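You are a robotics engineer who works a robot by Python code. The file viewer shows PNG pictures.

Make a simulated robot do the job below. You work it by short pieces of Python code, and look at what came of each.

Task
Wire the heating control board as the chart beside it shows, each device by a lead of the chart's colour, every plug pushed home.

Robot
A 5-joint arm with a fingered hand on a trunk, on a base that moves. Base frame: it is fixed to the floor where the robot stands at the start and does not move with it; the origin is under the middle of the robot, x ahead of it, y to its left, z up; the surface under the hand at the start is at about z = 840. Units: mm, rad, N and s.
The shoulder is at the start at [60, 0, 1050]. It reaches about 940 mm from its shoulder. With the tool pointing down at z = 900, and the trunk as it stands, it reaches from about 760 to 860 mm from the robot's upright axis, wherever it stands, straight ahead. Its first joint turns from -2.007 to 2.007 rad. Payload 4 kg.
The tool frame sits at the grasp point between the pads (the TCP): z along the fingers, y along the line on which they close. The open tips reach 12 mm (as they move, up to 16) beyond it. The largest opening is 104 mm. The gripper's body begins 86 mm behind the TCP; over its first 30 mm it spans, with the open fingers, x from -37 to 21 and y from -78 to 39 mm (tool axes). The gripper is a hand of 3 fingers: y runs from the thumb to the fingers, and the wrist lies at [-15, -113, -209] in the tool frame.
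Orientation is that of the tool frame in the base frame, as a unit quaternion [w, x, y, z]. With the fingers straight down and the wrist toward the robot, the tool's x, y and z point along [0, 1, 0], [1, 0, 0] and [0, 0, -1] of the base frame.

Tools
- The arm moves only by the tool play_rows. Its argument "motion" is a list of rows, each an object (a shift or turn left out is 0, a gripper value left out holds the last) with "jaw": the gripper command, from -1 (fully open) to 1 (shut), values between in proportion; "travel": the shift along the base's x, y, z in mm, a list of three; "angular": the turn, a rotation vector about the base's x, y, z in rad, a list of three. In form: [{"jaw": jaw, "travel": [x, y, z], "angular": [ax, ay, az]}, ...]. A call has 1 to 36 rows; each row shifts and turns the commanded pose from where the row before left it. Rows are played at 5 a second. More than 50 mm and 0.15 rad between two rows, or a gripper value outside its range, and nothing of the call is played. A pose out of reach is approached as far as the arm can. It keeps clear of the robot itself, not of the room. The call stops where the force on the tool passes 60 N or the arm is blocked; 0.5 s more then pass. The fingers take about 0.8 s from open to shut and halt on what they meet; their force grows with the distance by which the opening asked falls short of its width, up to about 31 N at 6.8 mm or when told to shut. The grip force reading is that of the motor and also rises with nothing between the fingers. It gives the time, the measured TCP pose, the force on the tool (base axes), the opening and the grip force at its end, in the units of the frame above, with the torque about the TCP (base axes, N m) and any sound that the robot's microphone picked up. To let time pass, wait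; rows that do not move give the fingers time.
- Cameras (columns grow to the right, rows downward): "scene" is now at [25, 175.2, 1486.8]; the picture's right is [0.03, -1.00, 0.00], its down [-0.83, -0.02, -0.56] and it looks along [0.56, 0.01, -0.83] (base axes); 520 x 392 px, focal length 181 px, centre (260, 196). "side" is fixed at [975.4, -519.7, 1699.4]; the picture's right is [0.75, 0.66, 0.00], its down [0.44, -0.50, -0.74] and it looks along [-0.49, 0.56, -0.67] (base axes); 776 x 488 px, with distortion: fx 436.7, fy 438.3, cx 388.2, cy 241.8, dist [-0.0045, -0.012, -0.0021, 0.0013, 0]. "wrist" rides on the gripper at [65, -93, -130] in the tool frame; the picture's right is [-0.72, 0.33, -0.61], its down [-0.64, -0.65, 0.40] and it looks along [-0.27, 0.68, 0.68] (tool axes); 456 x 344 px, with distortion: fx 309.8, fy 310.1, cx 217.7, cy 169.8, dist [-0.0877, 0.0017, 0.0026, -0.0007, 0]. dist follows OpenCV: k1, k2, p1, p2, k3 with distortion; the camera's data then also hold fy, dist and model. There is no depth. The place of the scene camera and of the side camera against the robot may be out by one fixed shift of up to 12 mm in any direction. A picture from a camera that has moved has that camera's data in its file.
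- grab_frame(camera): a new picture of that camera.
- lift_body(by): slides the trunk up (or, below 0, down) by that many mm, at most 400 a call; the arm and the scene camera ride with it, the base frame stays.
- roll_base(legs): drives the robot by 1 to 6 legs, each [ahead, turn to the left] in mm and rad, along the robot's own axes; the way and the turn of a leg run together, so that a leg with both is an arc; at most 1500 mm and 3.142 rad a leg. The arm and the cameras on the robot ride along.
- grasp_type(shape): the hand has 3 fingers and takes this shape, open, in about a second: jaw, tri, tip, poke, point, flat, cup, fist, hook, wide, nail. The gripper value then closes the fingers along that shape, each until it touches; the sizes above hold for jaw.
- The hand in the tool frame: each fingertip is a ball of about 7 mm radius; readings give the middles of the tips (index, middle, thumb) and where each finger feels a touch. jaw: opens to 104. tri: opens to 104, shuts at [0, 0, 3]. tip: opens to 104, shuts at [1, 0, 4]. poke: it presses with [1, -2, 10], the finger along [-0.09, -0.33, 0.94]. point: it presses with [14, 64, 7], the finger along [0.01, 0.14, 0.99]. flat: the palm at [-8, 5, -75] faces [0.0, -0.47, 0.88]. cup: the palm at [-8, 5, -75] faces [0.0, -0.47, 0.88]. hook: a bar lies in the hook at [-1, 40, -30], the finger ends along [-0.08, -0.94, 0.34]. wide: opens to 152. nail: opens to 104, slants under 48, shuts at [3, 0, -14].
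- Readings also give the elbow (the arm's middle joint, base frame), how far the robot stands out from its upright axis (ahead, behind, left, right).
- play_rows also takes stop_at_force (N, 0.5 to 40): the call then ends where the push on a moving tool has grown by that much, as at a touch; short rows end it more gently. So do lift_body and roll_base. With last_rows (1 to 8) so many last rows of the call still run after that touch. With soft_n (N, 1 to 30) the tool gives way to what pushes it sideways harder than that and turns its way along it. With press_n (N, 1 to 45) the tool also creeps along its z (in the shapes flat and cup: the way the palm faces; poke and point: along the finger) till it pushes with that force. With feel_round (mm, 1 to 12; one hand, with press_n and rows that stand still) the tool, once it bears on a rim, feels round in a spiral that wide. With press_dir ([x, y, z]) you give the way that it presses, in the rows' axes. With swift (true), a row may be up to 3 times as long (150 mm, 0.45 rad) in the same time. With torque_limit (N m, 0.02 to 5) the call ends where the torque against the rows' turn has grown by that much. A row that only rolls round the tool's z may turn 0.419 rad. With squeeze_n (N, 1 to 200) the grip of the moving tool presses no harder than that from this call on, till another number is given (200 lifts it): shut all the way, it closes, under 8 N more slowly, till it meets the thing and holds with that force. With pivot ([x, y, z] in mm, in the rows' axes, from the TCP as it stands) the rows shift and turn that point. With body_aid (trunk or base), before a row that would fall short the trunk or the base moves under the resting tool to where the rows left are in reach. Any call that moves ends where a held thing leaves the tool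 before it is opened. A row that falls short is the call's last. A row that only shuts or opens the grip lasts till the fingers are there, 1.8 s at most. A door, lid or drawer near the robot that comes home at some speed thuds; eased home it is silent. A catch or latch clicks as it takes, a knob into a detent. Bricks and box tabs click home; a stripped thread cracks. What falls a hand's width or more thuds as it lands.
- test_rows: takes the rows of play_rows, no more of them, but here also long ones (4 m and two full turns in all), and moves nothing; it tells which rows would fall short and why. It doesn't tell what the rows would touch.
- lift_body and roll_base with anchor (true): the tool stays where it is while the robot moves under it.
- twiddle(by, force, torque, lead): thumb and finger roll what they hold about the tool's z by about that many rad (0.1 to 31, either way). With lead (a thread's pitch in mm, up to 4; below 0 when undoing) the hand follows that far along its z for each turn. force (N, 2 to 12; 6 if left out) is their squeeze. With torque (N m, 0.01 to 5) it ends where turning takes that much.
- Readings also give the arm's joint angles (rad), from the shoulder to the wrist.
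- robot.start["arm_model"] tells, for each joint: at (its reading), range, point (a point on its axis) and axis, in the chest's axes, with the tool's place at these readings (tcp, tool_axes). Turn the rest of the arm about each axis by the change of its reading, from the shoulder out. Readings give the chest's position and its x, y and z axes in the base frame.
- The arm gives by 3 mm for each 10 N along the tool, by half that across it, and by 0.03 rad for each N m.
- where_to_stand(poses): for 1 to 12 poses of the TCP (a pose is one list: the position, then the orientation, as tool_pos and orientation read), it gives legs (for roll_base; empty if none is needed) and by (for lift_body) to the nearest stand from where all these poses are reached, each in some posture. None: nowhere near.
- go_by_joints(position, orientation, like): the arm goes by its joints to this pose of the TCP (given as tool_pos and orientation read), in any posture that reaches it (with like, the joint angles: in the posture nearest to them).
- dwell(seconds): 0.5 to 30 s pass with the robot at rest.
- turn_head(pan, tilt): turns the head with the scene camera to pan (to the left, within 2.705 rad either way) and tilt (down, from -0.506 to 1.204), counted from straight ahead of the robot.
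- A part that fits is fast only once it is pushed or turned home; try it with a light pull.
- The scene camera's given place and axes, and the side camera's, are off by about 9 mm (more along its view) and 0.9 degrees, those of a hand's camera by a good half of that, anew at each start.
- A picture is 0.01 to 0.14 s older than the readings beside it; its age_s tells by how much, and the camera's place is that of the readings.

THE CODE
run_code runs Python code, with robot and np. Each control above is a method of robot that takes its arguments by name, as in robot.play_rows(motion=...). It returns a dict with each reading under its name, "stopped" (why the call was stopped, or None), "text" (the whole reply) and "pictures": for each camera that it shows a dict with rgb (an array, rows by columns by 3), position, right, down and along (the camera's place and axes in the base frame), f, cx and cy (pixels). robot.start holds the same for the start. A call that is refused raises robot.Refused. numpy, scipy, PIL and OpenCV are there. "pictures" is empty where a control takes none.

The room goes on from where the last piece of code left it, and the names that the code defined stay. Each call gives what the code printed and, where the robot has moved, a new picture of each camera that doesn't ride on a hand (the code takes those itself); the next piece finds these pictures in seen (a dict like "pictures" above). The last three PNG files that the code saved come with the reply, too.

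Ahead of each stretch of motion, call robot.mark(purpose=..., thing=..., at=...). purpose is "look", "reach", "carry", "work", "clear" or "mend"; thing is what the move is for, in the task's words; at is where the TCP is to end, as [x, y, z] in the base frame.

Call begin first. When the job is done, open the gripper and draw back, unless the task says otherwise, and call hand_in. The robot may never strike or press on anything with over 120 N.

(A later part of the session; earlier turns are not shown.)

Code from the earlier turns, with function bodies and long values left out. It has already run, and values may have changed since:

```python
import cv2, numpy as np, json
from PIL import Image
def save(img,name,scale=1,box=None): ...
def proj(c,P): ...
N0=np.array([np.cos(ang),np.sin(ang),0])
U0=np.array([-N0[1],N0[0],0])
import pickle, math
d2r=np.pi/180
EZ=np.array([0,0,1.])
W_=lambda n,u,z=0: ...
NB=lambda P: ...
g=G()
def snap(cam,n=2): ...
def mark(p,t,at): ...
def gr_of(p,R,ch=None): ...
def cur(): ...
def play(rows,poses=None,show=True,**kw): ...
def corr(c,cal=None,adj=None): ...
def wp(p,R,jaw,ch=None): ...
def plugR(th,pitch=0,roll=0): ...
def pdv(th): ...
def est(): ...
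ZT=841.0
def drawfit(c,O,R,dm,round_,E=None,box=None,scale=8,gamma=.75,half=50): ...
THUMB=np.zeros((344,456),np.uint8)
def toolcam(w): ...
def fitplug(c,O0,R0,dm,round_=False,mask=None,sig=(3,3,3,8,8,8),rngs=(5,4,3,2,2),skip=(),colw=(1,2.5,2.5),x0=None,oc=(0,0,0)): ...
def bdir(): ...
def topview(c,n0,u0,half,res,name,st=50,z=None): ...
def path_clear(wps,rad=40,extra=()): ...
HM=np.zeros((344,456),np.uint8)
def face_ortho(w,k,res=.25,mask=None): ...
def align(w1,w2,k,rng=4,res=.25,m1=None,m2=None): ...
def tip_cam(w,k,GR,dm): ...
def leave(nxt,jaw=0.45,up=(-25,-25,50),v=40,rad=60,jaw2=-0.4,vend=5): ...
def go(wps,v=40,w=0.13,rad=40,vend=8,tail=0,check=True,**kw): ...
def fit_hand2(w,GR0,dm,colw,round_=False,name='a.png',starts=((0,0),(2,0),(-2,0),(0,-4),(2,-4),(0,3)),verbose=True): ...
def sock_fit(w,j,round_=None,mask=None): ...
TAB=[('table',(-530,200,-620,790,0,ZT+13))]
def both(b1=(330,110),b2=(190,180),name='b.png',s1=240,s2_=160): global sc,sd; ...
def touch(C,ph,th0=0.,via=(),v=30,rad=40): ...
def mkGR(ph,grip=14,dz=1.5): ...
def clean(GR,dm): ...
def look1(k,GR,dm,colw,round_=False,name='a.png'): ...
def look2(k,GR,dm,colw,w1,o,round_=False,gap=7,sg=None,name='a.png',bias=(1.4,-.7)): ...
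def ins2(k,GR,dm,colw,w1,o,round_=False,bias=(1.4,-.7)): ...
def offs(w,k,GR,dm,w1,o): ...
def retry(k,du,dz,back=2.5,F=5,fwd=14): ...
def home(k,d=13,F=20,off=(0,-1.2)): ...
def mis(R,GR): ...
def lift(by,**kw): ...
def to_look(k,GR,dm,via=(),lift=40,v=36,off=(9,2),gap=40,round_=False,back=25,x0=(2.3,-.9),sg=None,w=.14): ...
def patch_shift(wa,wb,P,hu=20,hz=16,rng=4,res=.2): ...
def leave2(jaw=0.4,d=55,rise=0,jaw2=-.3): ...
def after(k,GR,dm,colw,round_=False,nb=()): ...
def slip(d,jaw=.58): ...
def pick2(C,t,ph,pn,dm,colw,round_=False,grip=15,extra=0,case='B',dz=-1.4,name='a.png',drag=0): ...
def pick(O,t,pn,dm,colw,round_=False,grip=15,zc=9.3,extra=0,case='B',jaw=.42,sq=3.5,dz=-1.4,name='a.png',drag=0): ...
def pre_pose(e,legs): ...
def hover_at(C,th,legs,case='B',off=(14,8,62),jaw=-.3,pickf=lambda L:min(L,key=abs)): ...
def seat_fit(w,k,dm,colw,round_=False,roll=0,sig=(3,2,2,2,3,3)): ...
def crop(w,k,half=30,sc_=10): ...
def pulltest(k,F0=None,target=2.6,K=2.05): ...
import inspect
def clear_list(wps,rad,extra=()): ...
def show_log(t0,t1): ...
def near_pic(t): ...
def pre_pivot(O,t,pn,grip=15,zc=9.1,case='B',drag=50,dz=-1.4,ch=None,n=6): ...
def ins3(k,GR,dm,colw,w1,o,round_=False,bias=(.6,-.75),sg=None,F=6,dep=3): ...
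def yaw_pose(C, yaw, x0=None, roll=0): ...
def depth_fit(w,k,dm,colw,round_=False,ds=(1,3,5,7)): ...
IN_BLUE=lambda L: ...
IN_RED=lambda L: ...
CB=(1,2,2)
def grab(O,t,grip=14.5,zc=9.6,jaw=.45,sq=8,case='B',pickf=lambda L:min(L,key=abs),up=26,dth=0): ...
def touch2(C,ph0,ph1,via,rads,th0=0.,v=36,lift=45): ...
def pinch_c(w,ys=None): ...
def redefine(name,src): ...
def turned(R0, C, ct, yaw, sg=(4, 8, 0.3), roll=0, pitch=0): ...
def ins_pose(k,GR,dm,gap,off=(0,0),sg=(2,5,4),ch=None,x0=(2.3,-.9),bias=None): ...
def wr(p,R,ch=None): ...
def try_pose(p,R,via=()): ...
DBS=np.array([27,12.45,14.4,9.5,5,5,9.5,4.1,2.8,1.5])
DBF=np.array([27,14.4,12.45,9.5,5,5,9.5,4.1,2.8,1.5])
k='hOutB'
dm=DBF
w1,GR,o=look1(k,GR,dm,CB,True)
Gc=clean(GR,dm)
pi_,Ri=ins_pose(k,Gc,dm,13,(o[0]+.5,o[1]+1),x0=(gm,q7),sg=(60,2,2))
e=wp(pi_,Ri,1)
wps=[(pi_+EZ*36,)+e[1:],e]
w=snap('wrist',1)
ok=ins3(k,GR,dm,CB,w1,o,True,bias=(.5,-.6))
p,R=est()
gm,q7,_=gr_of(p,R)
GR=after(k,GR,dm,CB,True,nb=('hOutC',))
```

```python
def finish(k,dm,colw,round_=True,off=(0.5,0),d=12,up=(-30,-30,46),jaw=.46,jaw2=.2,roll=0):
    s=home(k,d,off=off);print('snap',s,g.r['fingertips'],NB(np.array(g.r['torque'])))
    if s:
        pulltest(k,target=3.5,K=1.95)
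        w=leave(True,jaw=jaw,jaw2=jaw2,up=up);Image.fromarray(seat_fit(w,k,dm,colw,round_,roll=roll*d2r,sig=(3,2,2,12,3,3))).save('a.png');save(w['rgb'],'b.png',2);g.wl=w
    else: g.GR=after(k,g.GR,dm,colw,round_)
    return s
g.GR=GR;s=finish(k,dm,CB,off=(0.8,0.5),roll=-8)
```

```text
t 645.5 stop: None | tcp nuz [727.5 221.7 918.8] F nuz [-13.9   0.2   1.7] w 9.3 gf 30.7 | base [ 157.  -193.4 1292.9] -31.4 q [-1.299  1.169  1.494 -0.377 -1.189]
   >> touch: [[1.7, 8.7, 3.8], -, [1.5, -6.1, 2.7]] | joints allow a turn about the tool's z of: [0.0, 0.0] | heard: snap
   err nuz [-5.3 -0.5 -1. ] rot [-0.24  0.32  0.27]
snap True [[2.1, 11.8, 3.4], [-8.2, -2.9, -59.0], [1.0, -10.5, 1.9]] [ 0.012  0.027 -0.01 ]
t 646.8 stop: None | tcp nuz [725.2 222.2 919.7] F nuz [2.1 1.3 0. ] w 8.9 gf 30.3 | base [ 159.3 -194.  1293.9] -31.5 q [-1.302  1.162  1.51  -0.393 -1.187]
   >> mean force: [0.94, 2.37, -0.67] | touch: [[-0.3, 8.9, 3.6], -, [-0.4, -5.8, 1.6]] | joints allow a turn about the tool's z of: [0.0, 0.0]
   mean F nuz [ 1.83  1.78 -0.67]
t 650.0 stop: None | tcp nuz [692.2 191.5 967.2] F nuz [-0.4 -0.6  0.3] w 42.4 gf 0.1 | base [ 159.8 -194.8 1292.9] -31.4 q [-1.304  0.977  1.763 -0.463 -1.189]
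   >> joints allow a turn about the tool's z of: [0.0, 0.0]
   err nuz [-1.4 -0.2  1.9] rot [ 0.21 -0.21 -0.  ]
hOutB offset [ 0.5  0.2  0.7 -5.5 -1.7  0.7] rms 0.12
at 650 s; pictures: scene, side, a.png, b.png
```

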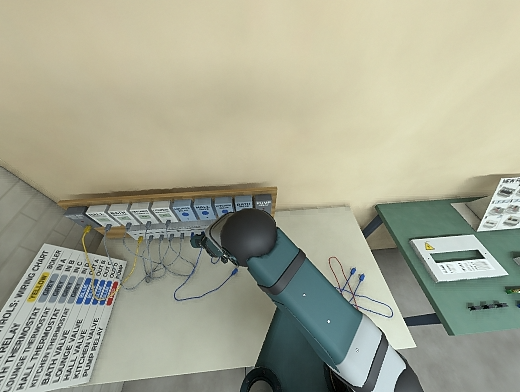

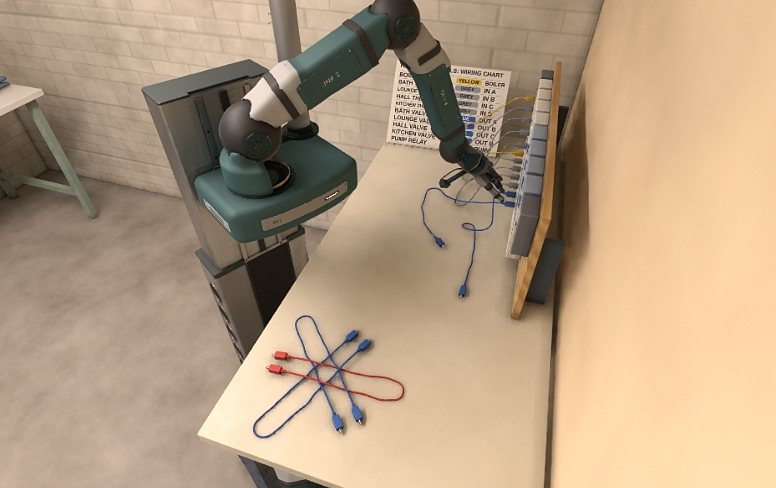

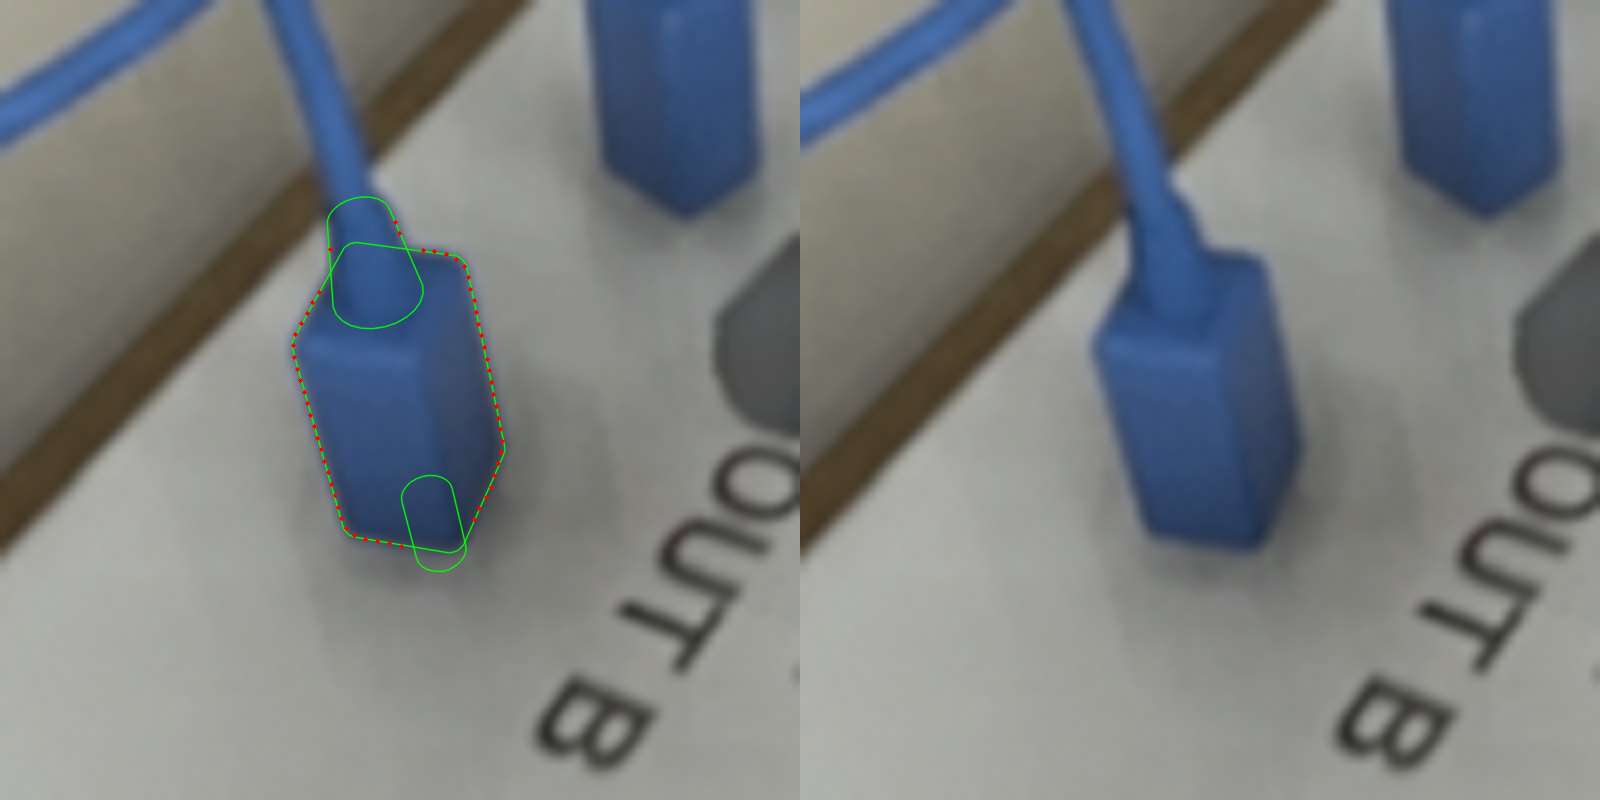

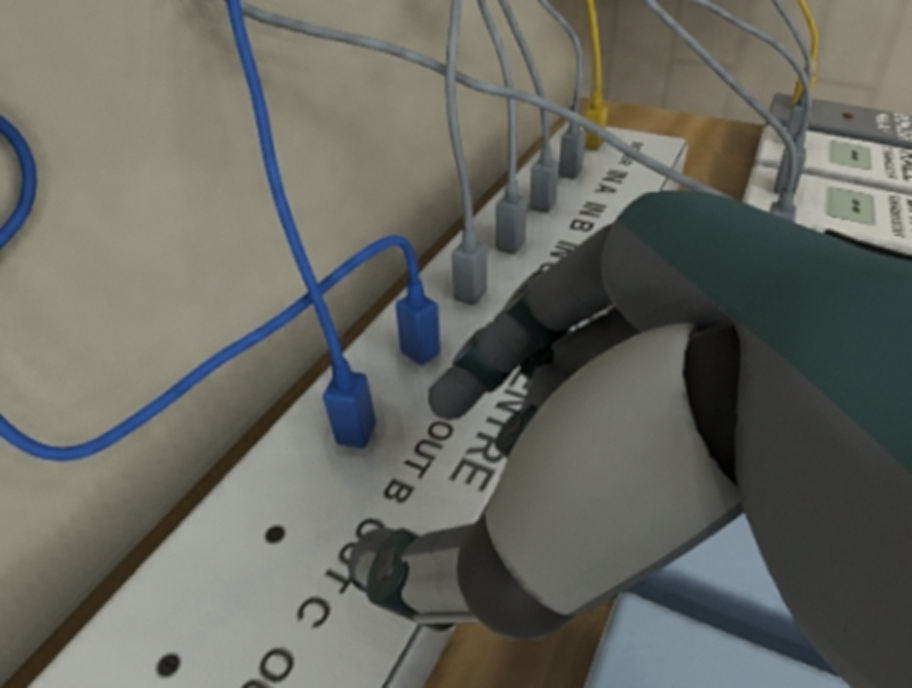

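```python
sd=snap('side',2);sc=snap('scene',2)
a=topview(sd,560,60,200,.45,None,z=ZT+7);b=topview(sc,560,60,200,.45,None,z=ZT+7);Image.fromarray(np.hstack([a,b])).save('a.png')
```

```text
at 650 s; pictures: a.png
```

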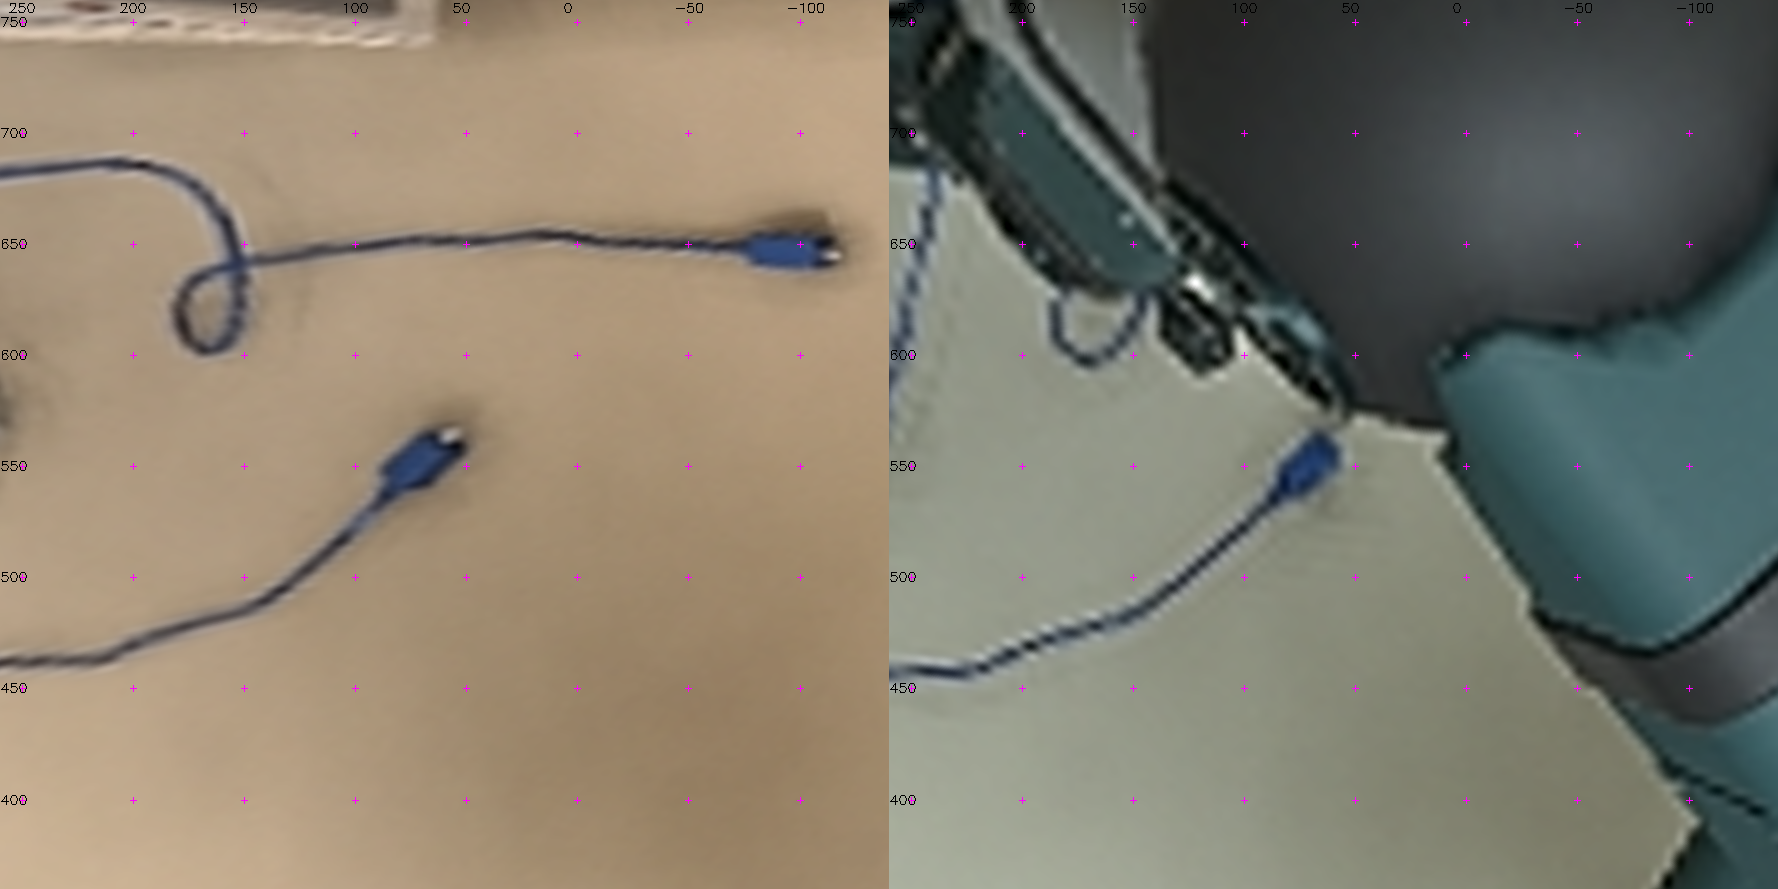

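```python
def fit_blue(w,C,th,colw=CB,name='a.png'):
    c=corr(w);res=[]
    for nm,d_ in (('flat',DBF),('side',DBS)):
        O0=C+pdv(th)*13.5;O0[2]=ZT+d_[2]/2
        O_,R_,inf=fitplug(c,O0,plugR(th,0,0),d_,True,HM2,sig=(6,6,.5,2,1,12),colw=colw,rngs=(10,8,6,4,3,2),skip=(2,),oc=(-13.5,0,0))
        t_=math.atan2(R_[:,0]@U0,R_[:,0]@N0);print(nm,'front',NB(O_).round(1),'th %.1f'%(t_/d2r),inf['x'].round(1),'rms %.2f n %d'%(inf['rms'],inf['n']));res.append((inf['rms']/max(inf['n'],1)**.5,O_,t_,d_,R_,inf))
    Image.fromarray(np.vstack([drawfit(c,r[1],r[4],r[3],True,r[5]['E'],scale=6) for r in res])).save(name)
    r=min(res,key=lambda r:r[0]);return r[1],r[2],r[3]
HM2=np.zeros_like(THUMB);HM2[285:,160:]=1;HM2[:,240:]=1
def to_hover(C,th,via=(),rad=(),off=(14,6,52),jaw=-.2,case='B',v=44,pickf=lambda L:min(L,key=abs),extra=None):
    e=hover_at(C,th,[[0,0]],case=case,off=off,jaw=jaw,pickf=pickf);p,R=cur();gm,q7,_=gr_of(p,R)
    wps=[(x,gm*(1-s)+e[1]*s,q7*(1-s)+e[2]*s,jaw) for x,s in via]+[e];print('clear',path_clear(wps,list(rad)+[10],TAB+(extra or [])))
    mark('reach',g.thing,C);go(wps,v=v,w=.145,rad=list(rad)+[10],vend=6)
    w=snap('wrist',2);save(w['rgb'],'b.png',2);return w
C=W_(551,71,ZT+9);th=-48*d2r;k='dLoungeV'
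w=to_hover(C,th,[(W_(610,110,975),.6)],[60]);O,t,dm=fit_blue(w,C,th)
pre_pivot(O,t,38*d2r,drag=25,zc=9.2)
```

```text
phi 2 joints (array([-1.237,  1.083,  2.102, -0.69 , -0.056]), 409.9156371654222) wrist r 339.0
clear (38.4, 'hub', array([  0., -37.,   3.]))
t 652.7 stop: None | tcp nuz [555.2  60.2 905.2] F nuz [0.2 0.5 0.2] w 58.8 gf 0.1 | base [ 160.  -194.6 1292.9] -31.4 q [-1.208  0.915  2.206 -0.618 -0.059]
   >> joints allow a turn about the tool's z of: [0.0, 0.0]
   err nuz [-0.5  2.  -0.6] rot [-0.36  0.34  0.09]
flat front [560.4  61.9 847.1] th -46.5 [-0.5  0.5 -0.1  0.   0.1  1.5] rms 0.12 n 83
side front [559.6  61.6 848.4] th -46.8 [-0.8 -0.1  0.2 -4.2 -0.1  1.2] rms 0.32 n 85
C [550.  73. 850.] -> [558.  88. 849.] [(3, -46, True, 339), (9, -38, True, 340), (15, -30, True, 338), (20, -23, True, 332), (26, -16, True, 324), (32, -11, True, 315), (38, -6, True, 305)]
at 653 s; pictures: scene, side, b.png, a.png
```

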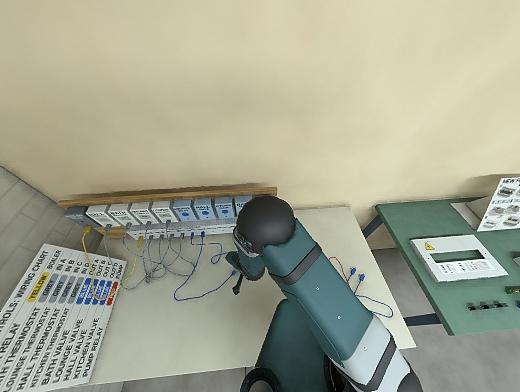

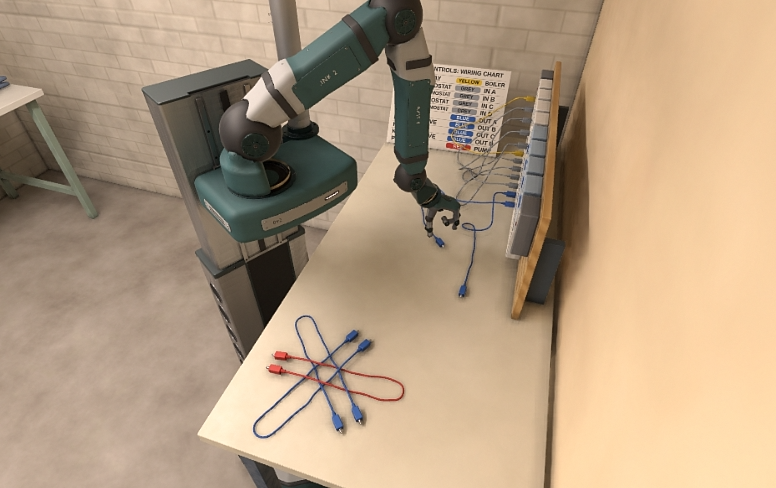

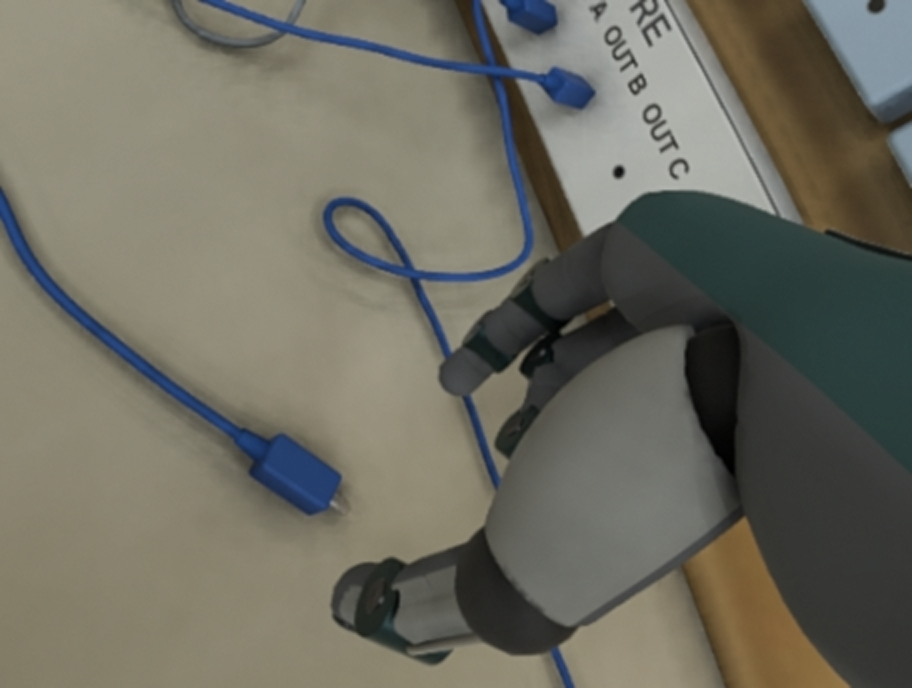

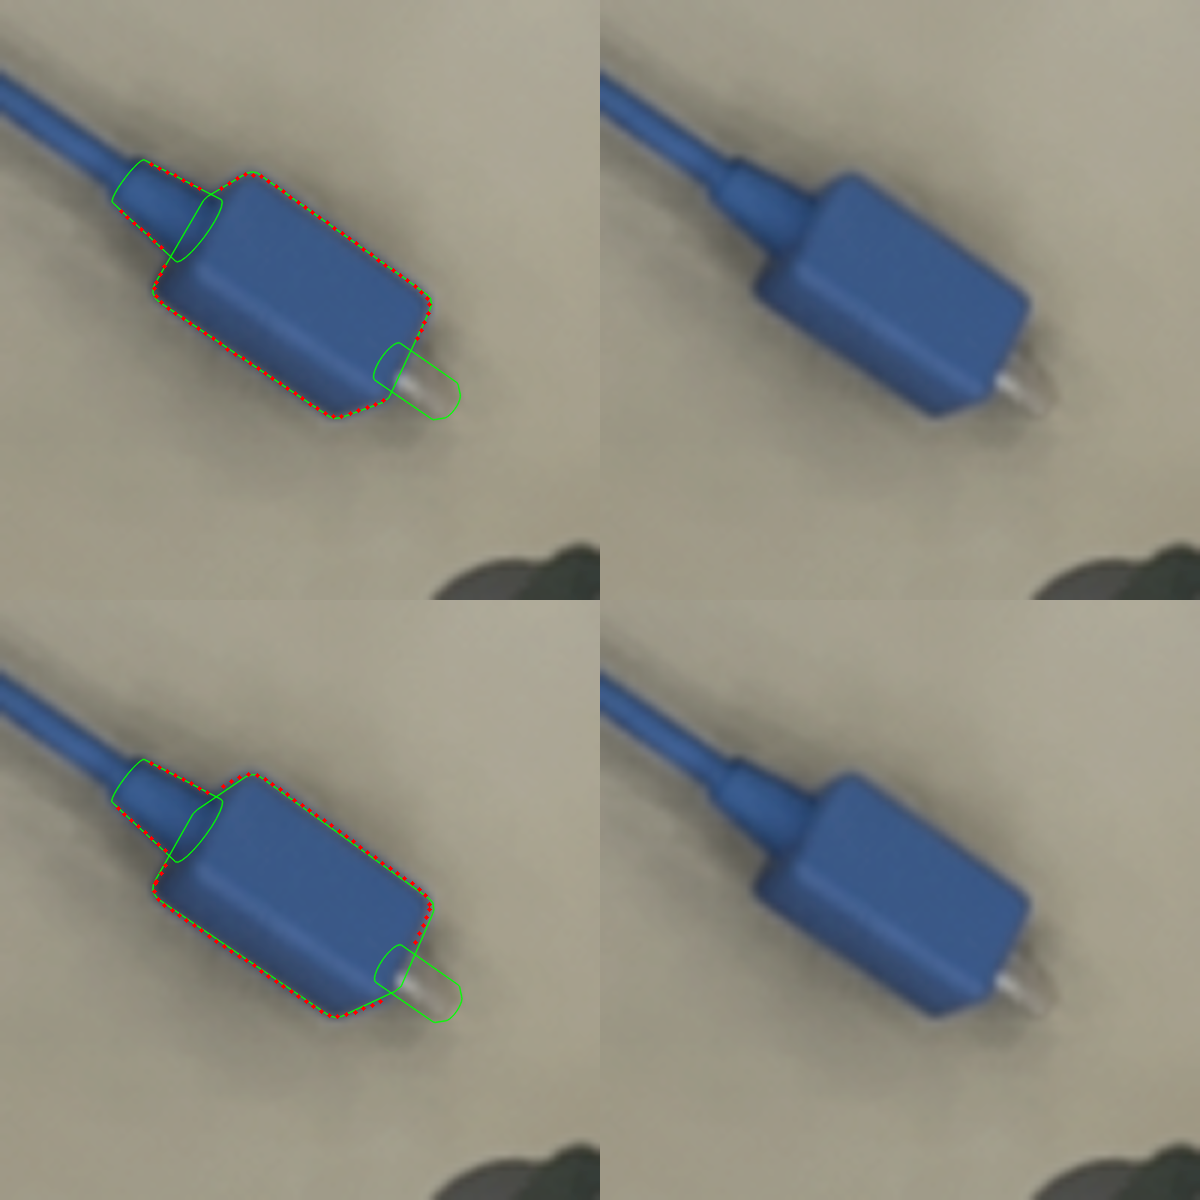

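```python
src=inspect.getsource(face_ortho).replace("m_=1-cv2.dilate(HM if mask is None else mask,","m_=1-cv2.dilate(((HM if mask is None else mask)|cord_mask(w)).astype(np.uint8),")
def cord_mask(w):
    lab=cv2.cvtColor((w['rgb']/255.).astype(np.float32),cv2.COLOR_RGB2Lab);return ((lab[...,2]<-21)|(lab[...,1]>22)).astype(HM.dtype)
redefine('face_ortho',src);print(align(w1,g.w2,'hOutB'))
def pick_b(O,t,dm,pn=38,drag=25,zc=None,sq=10,dz=-1.0,jaw=.43,colw=CB,grip=15,dth=0):
    zc=zc or (9.2 if dm[2]<13 else 9.8)
    C,ph=grab(O,t,grip=grip,zc=zc,jaw=jaw,sq=sq,dth=dth)
    return pick2(C,t+dth,ph,pn*d2r,dm,colw,True,grip,0,'B',dz,'c.png',drag)
GR=pick_b(O,t,dm)
p,R=cur();gm,q7,_=gr_of(p,R)
to_look(k,clean(GR,dm),dm,lift=60,via=[(W_(590,190,1030),gm,q7,1)],back=25,round_=True,v=38)
w1,GR,o=look1(k,GR,dm,CB,True);g.w1=w1;print(o,g.r['gripper_force']);save(w1['rgb'],'b.png',2)
```

```text
(np.float64(0.0), np.float64(1.75), 0.9112728834152222, 948.8125)
pick phi 2.800859049706245
t 654.0 stop: None | tcp nuz [550.7  73.6 854.1] F nuz [ 0.4 -0.1 -0.1] w 26.8 gf 0.1 | base [ 159.8 -194.7 1293. ] -31.4 q [-1.241  1.08   2.101 -0.684 -0.082]
   >> joints allow a turn about the tool's z of: [0.0, 0.0]
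   err nuz [-0.3  0.3  0.6] rot [-0.05  0.18 -0.11]
t 655.5 stop: None | tcp nuz [550.7  73.6 854. ] F nuz [ 0.5 -0.8  0.2] w 7.8 gf 10.2 | base [ 159.9 -194.6 1292.9] -31.4 q [-1.241  1.08   2.101 -0.684 -0.082]
   >> mean force: [-0.11, 0.08, 0.15] | touch: [[1.4, 6.1, 4.2], -, [-0.5, -9.0, 2.5]] | joints allow a turn about the tool's z of: [0.0, 0.0]
t 657.5 stop: None | tcp nuz [557.2  87.5 852. ] F nuz [ 0.7 -0.6  1.3] w 7.7 gf 9.7 | base [ 159.8 -194.8 1292.9] -31.4 q [-1.325  1.196  2.117 -1.058 -0.92 ]
   >> touch: [[1.0, 6.4, 3.7], -, [0.0, -9.7, 2.6]] | joints allow a turn about the tool's z of: [0.0, 0.0]
   err nuz [ 0.9 -2.  -0.1] rot [-0.3 -0.   0. ]
pinch in plug [-14.7   0.    2.6] phi 36.8 yaw 0.3 roll -1.3 rms 0.20 n 46 scores [np.float64(0.8), np.float64(0.8), np.float64(0.8), np.float64(0.8), np.float64(0.79)] tips [[-17.5, -1.6, 20.1], [-17.2, -1.5, 20.0], [-17.6, -1.8, 20.0]]
clear (55.5, 'dev', array([  0., -14.,   3.])) mis [-9.4  0.   3.5]
t 660.1 stop: None | tcp nuz [ 671.4  266.9 1051.1] F nuz [-0.1 -0.3 -0.1] w 9.0 gf 9.5 | base [ 159.8 -194.7 1293. ] -31.4 q [-1.398  0.841  1.6   -0.056 -1.037]
   >> touch: [[-0.1, 5.9, 3.8], -, [1.2, -8.9, 2.0]] | joints allow a turn about the tool's z of: [0.0, 0.0]
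   err nuz [-0.9  1.2 -0.7] rot [ 0.1  -0.13 -0.06]
pinch in plug [-14.8  -0.1   3. ] phi 29.6 yaw 0.2 roll -2.9 rms 0.42 n 49 scores [np.float64(0.78), np.float64(0.78), np.float64(0.78)] tips [[-19.0, -1.3, 17.8], [-19.0, -1.2, 17.9], [-18.8, -1.1, 17.9]]
    dLoungeV du -1.6 dz 2.7 area 33 size 6.6 x 6.4 True
  tip-model [-38.9   9.3   5.2] mis [-9.   7.3  4. ]
[-1.637  2.67 ] 9.5
at 660 s; pictures: scene, side, c.png, a.png, b.png
```

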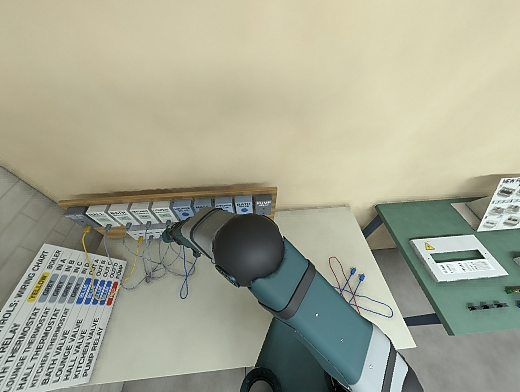

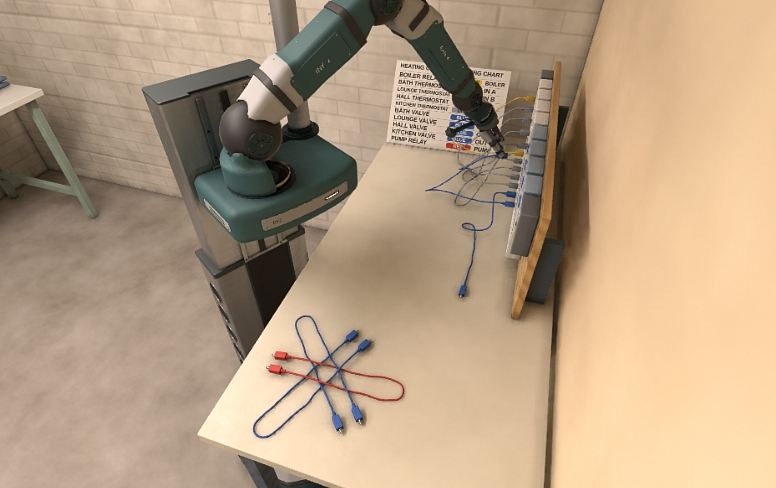

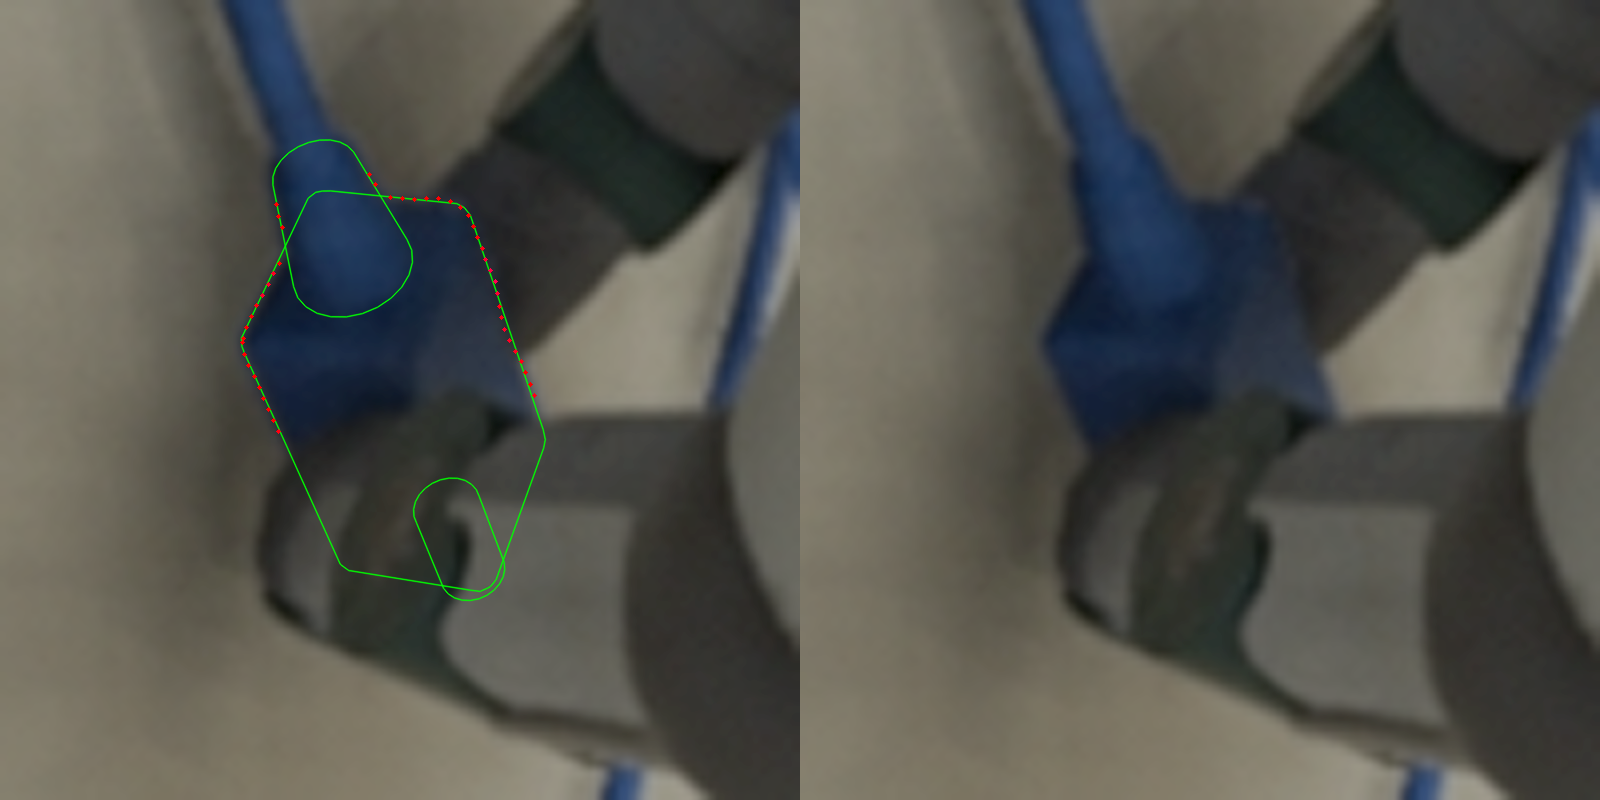

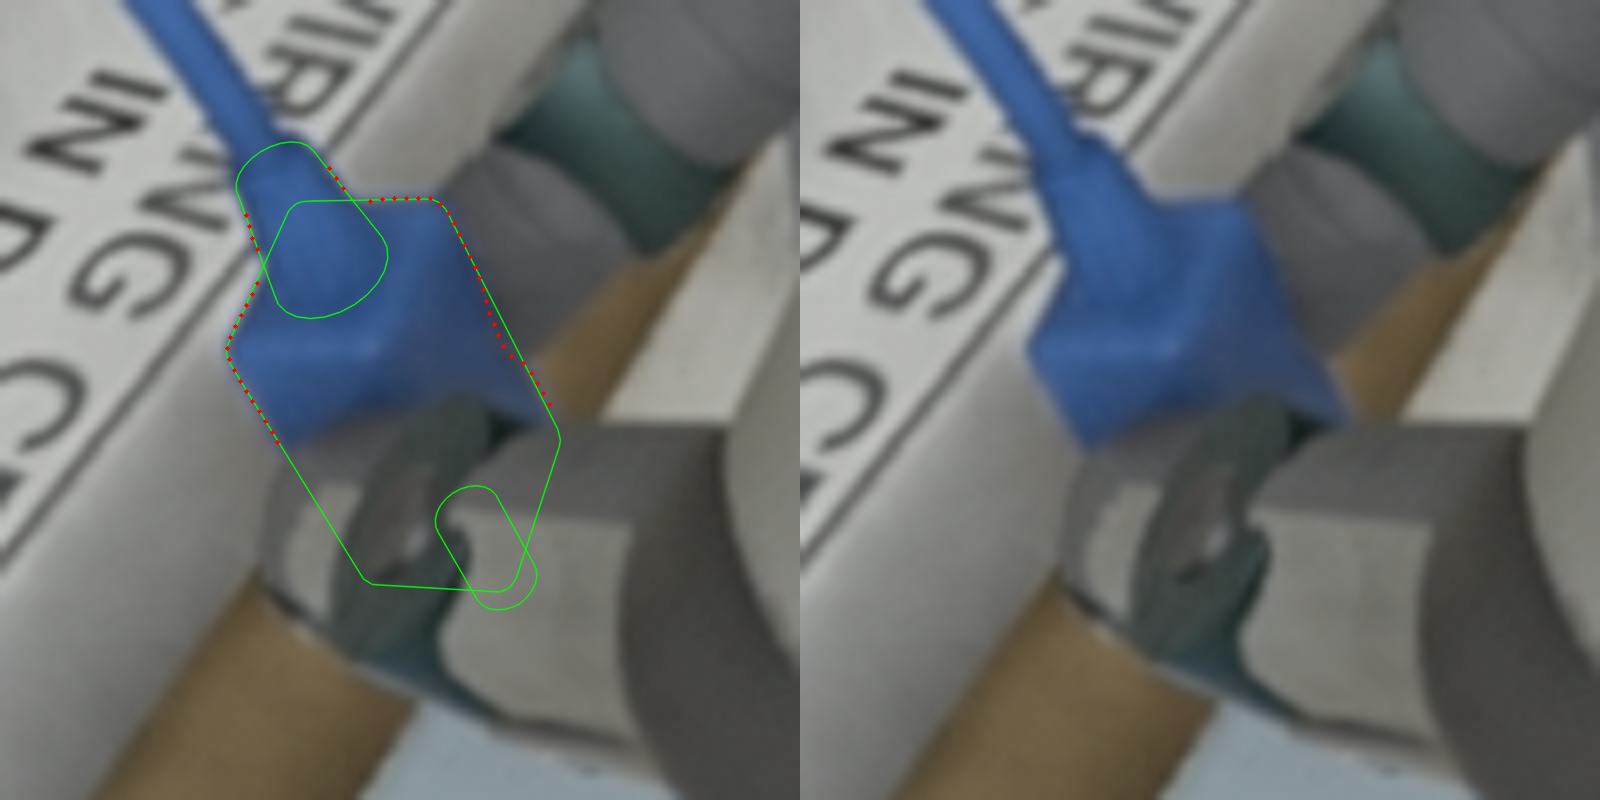

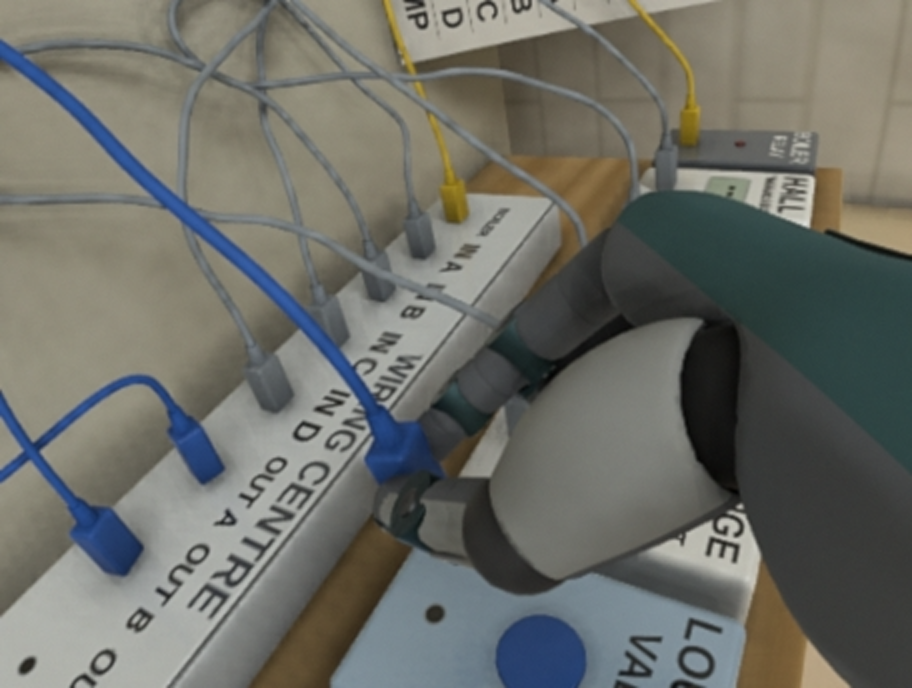

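```python
play([{'jaw':1}],squeeze_n=17)
w_=snap('wrist',1);GR=fit_hand2(w_,GR,dm,CB,True,starts=((0,0),(0,-3),(2,0)),name=None)
g.ab=(0,2,3.5)
ok=ins3(k,GR,dm,CB,w1,o,True,bias=(.5,-.3))
if ok: GR=after(k,g.GR,dm,CB,True,nb=('dHallV',));g.GR=GR
```

```text
t 663.2 stop: None | tcp nuz [ 671.4  266.8 1051.1] F nuz [-0.8 -0.1  0.3] w 8.6 gf 17.2 | base [ 159.9 -194.6 1292.9] -31.4 q [-1.398  0.841  1.604 -0.059 -1.037]
   >> mean force: [0.21, -0.07, 0.11] | touch: [[0.6, 7.5, 3.6], -, [1.0, -7.9, 1.8]] | joints allow a turn about the tool's z of: [0.0, 0.0]
pinch in plug [-15.3  -0.2   3.5] phi 30.1 yaw -0.3 roll -3.1 rms 0.46 n 52 scores [np.float64(0.77), np.float64(0.76), np.float64(0.76)] tips [[-18.9, -1.0, 18.5], [-19.0, -1.1, 18.5], [-19.1, -1.2, 18.4]]
planned mis [-15.5   2.    3.5]
t 665.1 stop: None | tcp nuz [ 705.9  256.5 1051.9] F nuz [-1.1  0.5  0.2] w 6.6 gf 16.8 | base [ 159.9 -194.6 1293. ] -31.4 q [-1.354  0.908  1.398  0.218 -1.068]
   >> touch: [[1.0, 6.6, 4.8], -, [1.0, -7.9, 1.8]] | joints allow a turn about the tool's z of: [0.0, 0.0]
   err nuz [ 0.4  1.1 -0.2] rot [-0.09  0.05  0.13]
pinch in plug [-15.1  -0.3   3.2] phi 29.6 yaw -0.8 roll -3.8 rms 0.48 n 51 scores [np.float64(0.77), np.float64(0.77), np.float64(0.77)] tips [[-18.9, -1.4, 18.3], [-18.8, -1.2, 18.5], [-18.7, -1.2, 18.5]]
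  align [  1.25  -0.5    0.94 772.94] True tip-model [-5.8  0.2  2.9] aim [0.1 1.9] need [-0.1 -1. ] mis [-15.6   2.5   3.7]
t 666.9 stop: stopped in row 5: the force on the tool changed by as much as was asked; the commanded pose now lies on the row's line, as far along as the tool got | tcp nuz [ 713.4  256.3 1053.2] F nuz [-3.7  1.2 -0.2] w 7.8 gf 16.9 | base [ 159.5 -194.5 1293. ] -31.4 q [-1.344  0.925  1.365  0.236 -1.07 ]
   >> touch: [[1.5, 7.1, 3.3], -, [1.5, -8.2, 2.1]] | joints allow a turn about the tool's z of: [0.0, 0.0] | stopped in row 5: the force on the tool changed by as much as was asked; the commanded pose now lies on the row's line, as far along as the tool got
   err nuz [-14.    0.6   1.3] rot [-0.09 -0.    0.74]
  rise 0.9 tip-socket [ 0.9 -0.7  3.7]
pinch in plug [-14.4  -0.    3.4] phi 33.3 yaw -0.9 roll -2.2 rms 0.47 n 52 scores [np.float64(0.7), np.float64(0.7), np.float64(0.7), np.float64(0.69)] tips [[-16.7, -1.3, 19.0], [-16.8, -1.4, 19.0], [-16.9, -1.5, 19.0]]
tip-socket [-0.6 -1.2  2.1] mis [-17.9  -1.1   1.7] cam [ 1.8 -0.1  1.6] align [  1.5   -0.25   0.91 499.69] [('dHallV', None)]
at 667 s; pictures: scene, side, a.png, b.png
```

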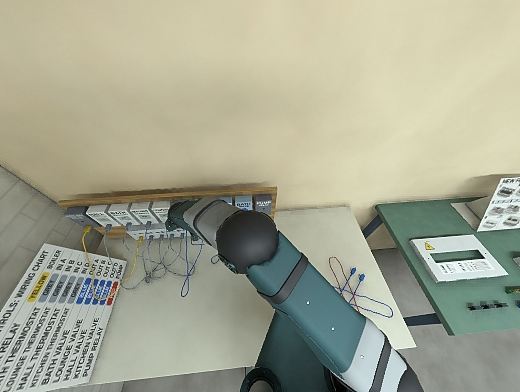

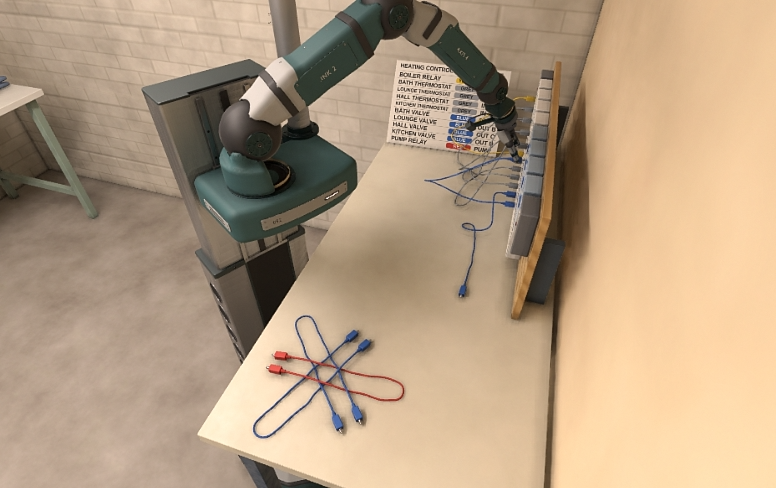

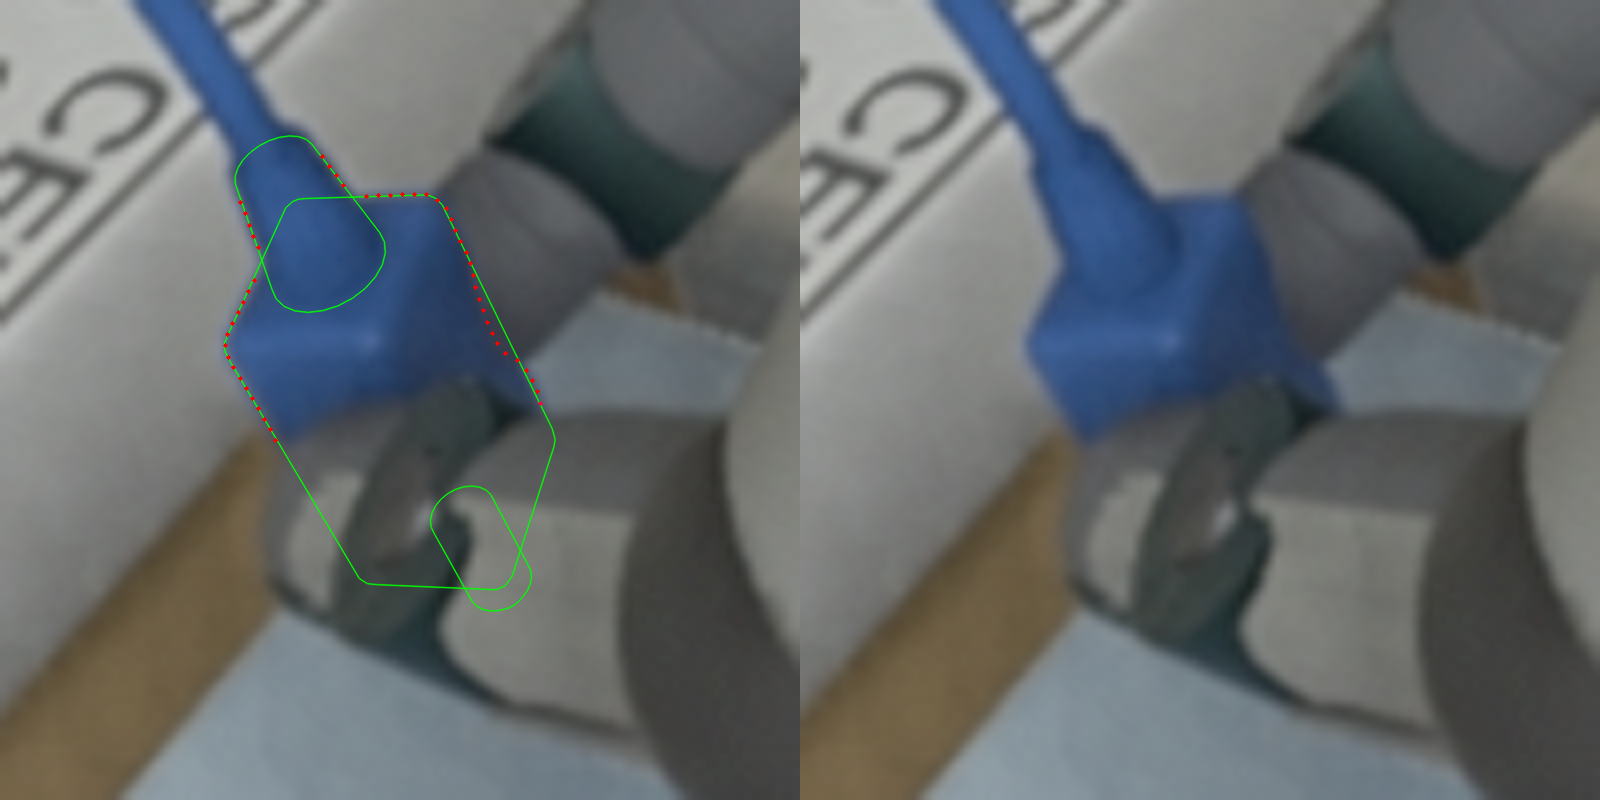

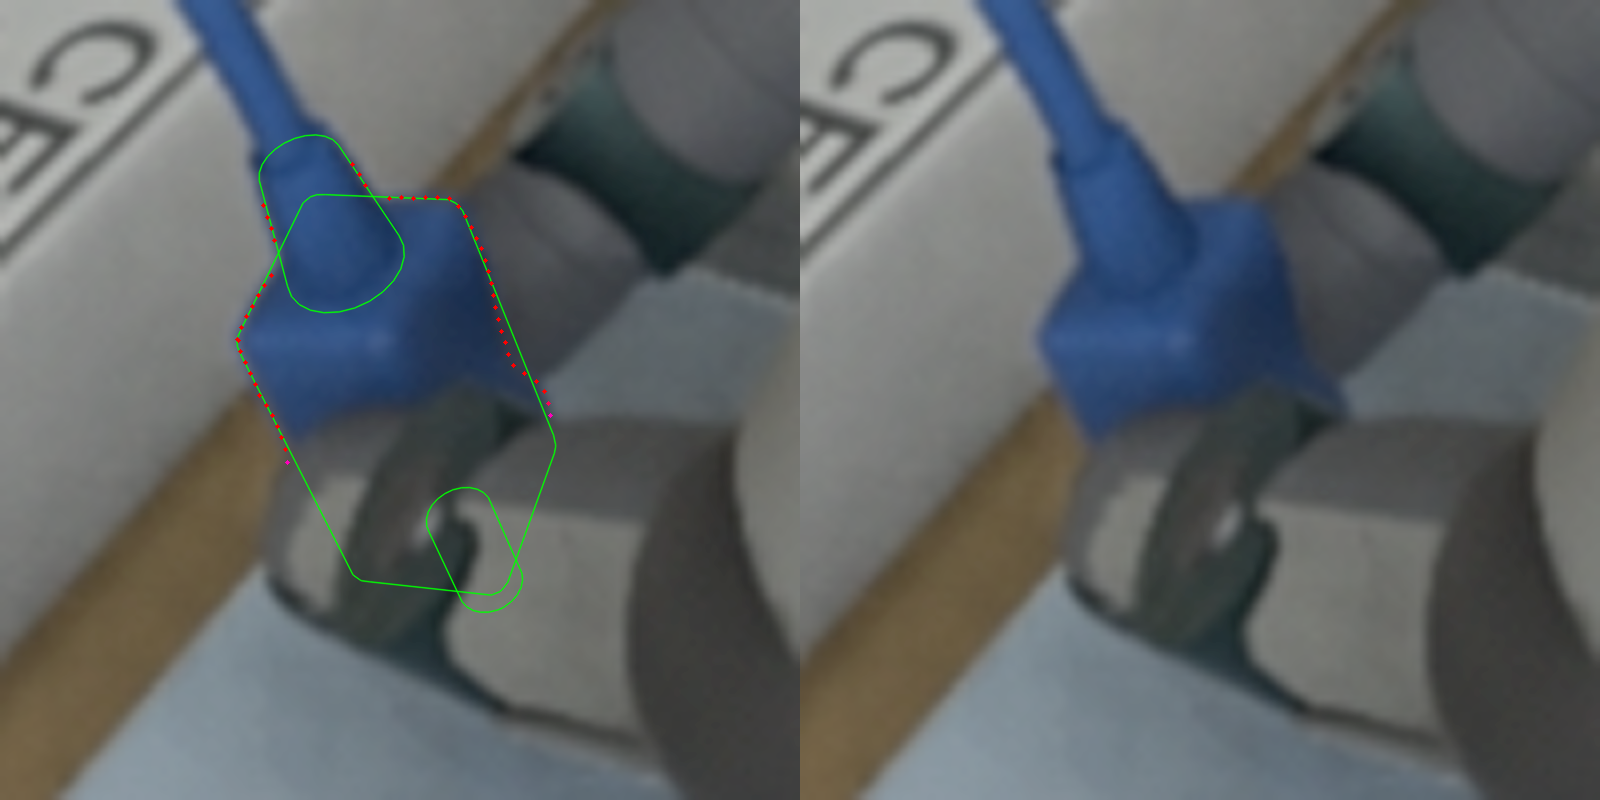

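```python
THUMB0=THUMB.copy() if 'THUMB0' not in globals() else THUMB0
c=toolcam(g.w);ci=proj(c,np.array([[1.0,7.0,3.5]]))[0];print(ci)
def idx_mask(w,r=7):
    tc=w['r'].get('touch');m=THUMB0.copy()
    if tc and tc[0]:
        uv=proj(toolcam(w),pinch_c(w)+np.array([0,8,0]))[0];cv2.circle(m,(int(round(uv[0])),int(round(uv[1]))),r,1,-1)
    return m
for ww,G0 in ((g.w2,mkGR(30*d2r,15,3)),(g.w,GR)):
    THUMB=idx_mask(ww);G_=fit_hand2(ww,G0,dm,CB,True,starts=((0,0),(0,-3),(2,0),(0,3)));print(tip_cam(ww,k,G_,dm).round(1),o+np.array(align(w1,ww,k)[:2]))
THUMB=THUMB0.copy()
```

```text
[211.902 222.274]
pinch in plug [-15.   -0.2   3.1] phi 29.8 yaw -0.3 roll -3.1 rms 0.38 n 44 scores [np.float64(0.84), np.float64(0.83), np.float64(0.83), np.float64(0.83)] tips [[-18.8, -1.2, 18.2], [-18.9, -1.3, 18.1], [-18.7, -1.1, 18.3]]
[-5.9  0.3  2.9] [-0.387  2.17 ]
pinch in plug [-14.2   0.    3.2] phi 33.0 yaw -0.4 roll -1.2 rms 0.33 n 43 scores [np.float64(0.78), np.float64(0.77), np.float64(0.77), np.float64(0.77)] tips [[-16.7, -1.1, 18.6], [-16.9, -1.2, 18.6], [-17.0, -1.3, 18.6]]
[1.6 0.2 1.8] [-0.137  2.42 ]
at 667 s; pictures: a.png
```

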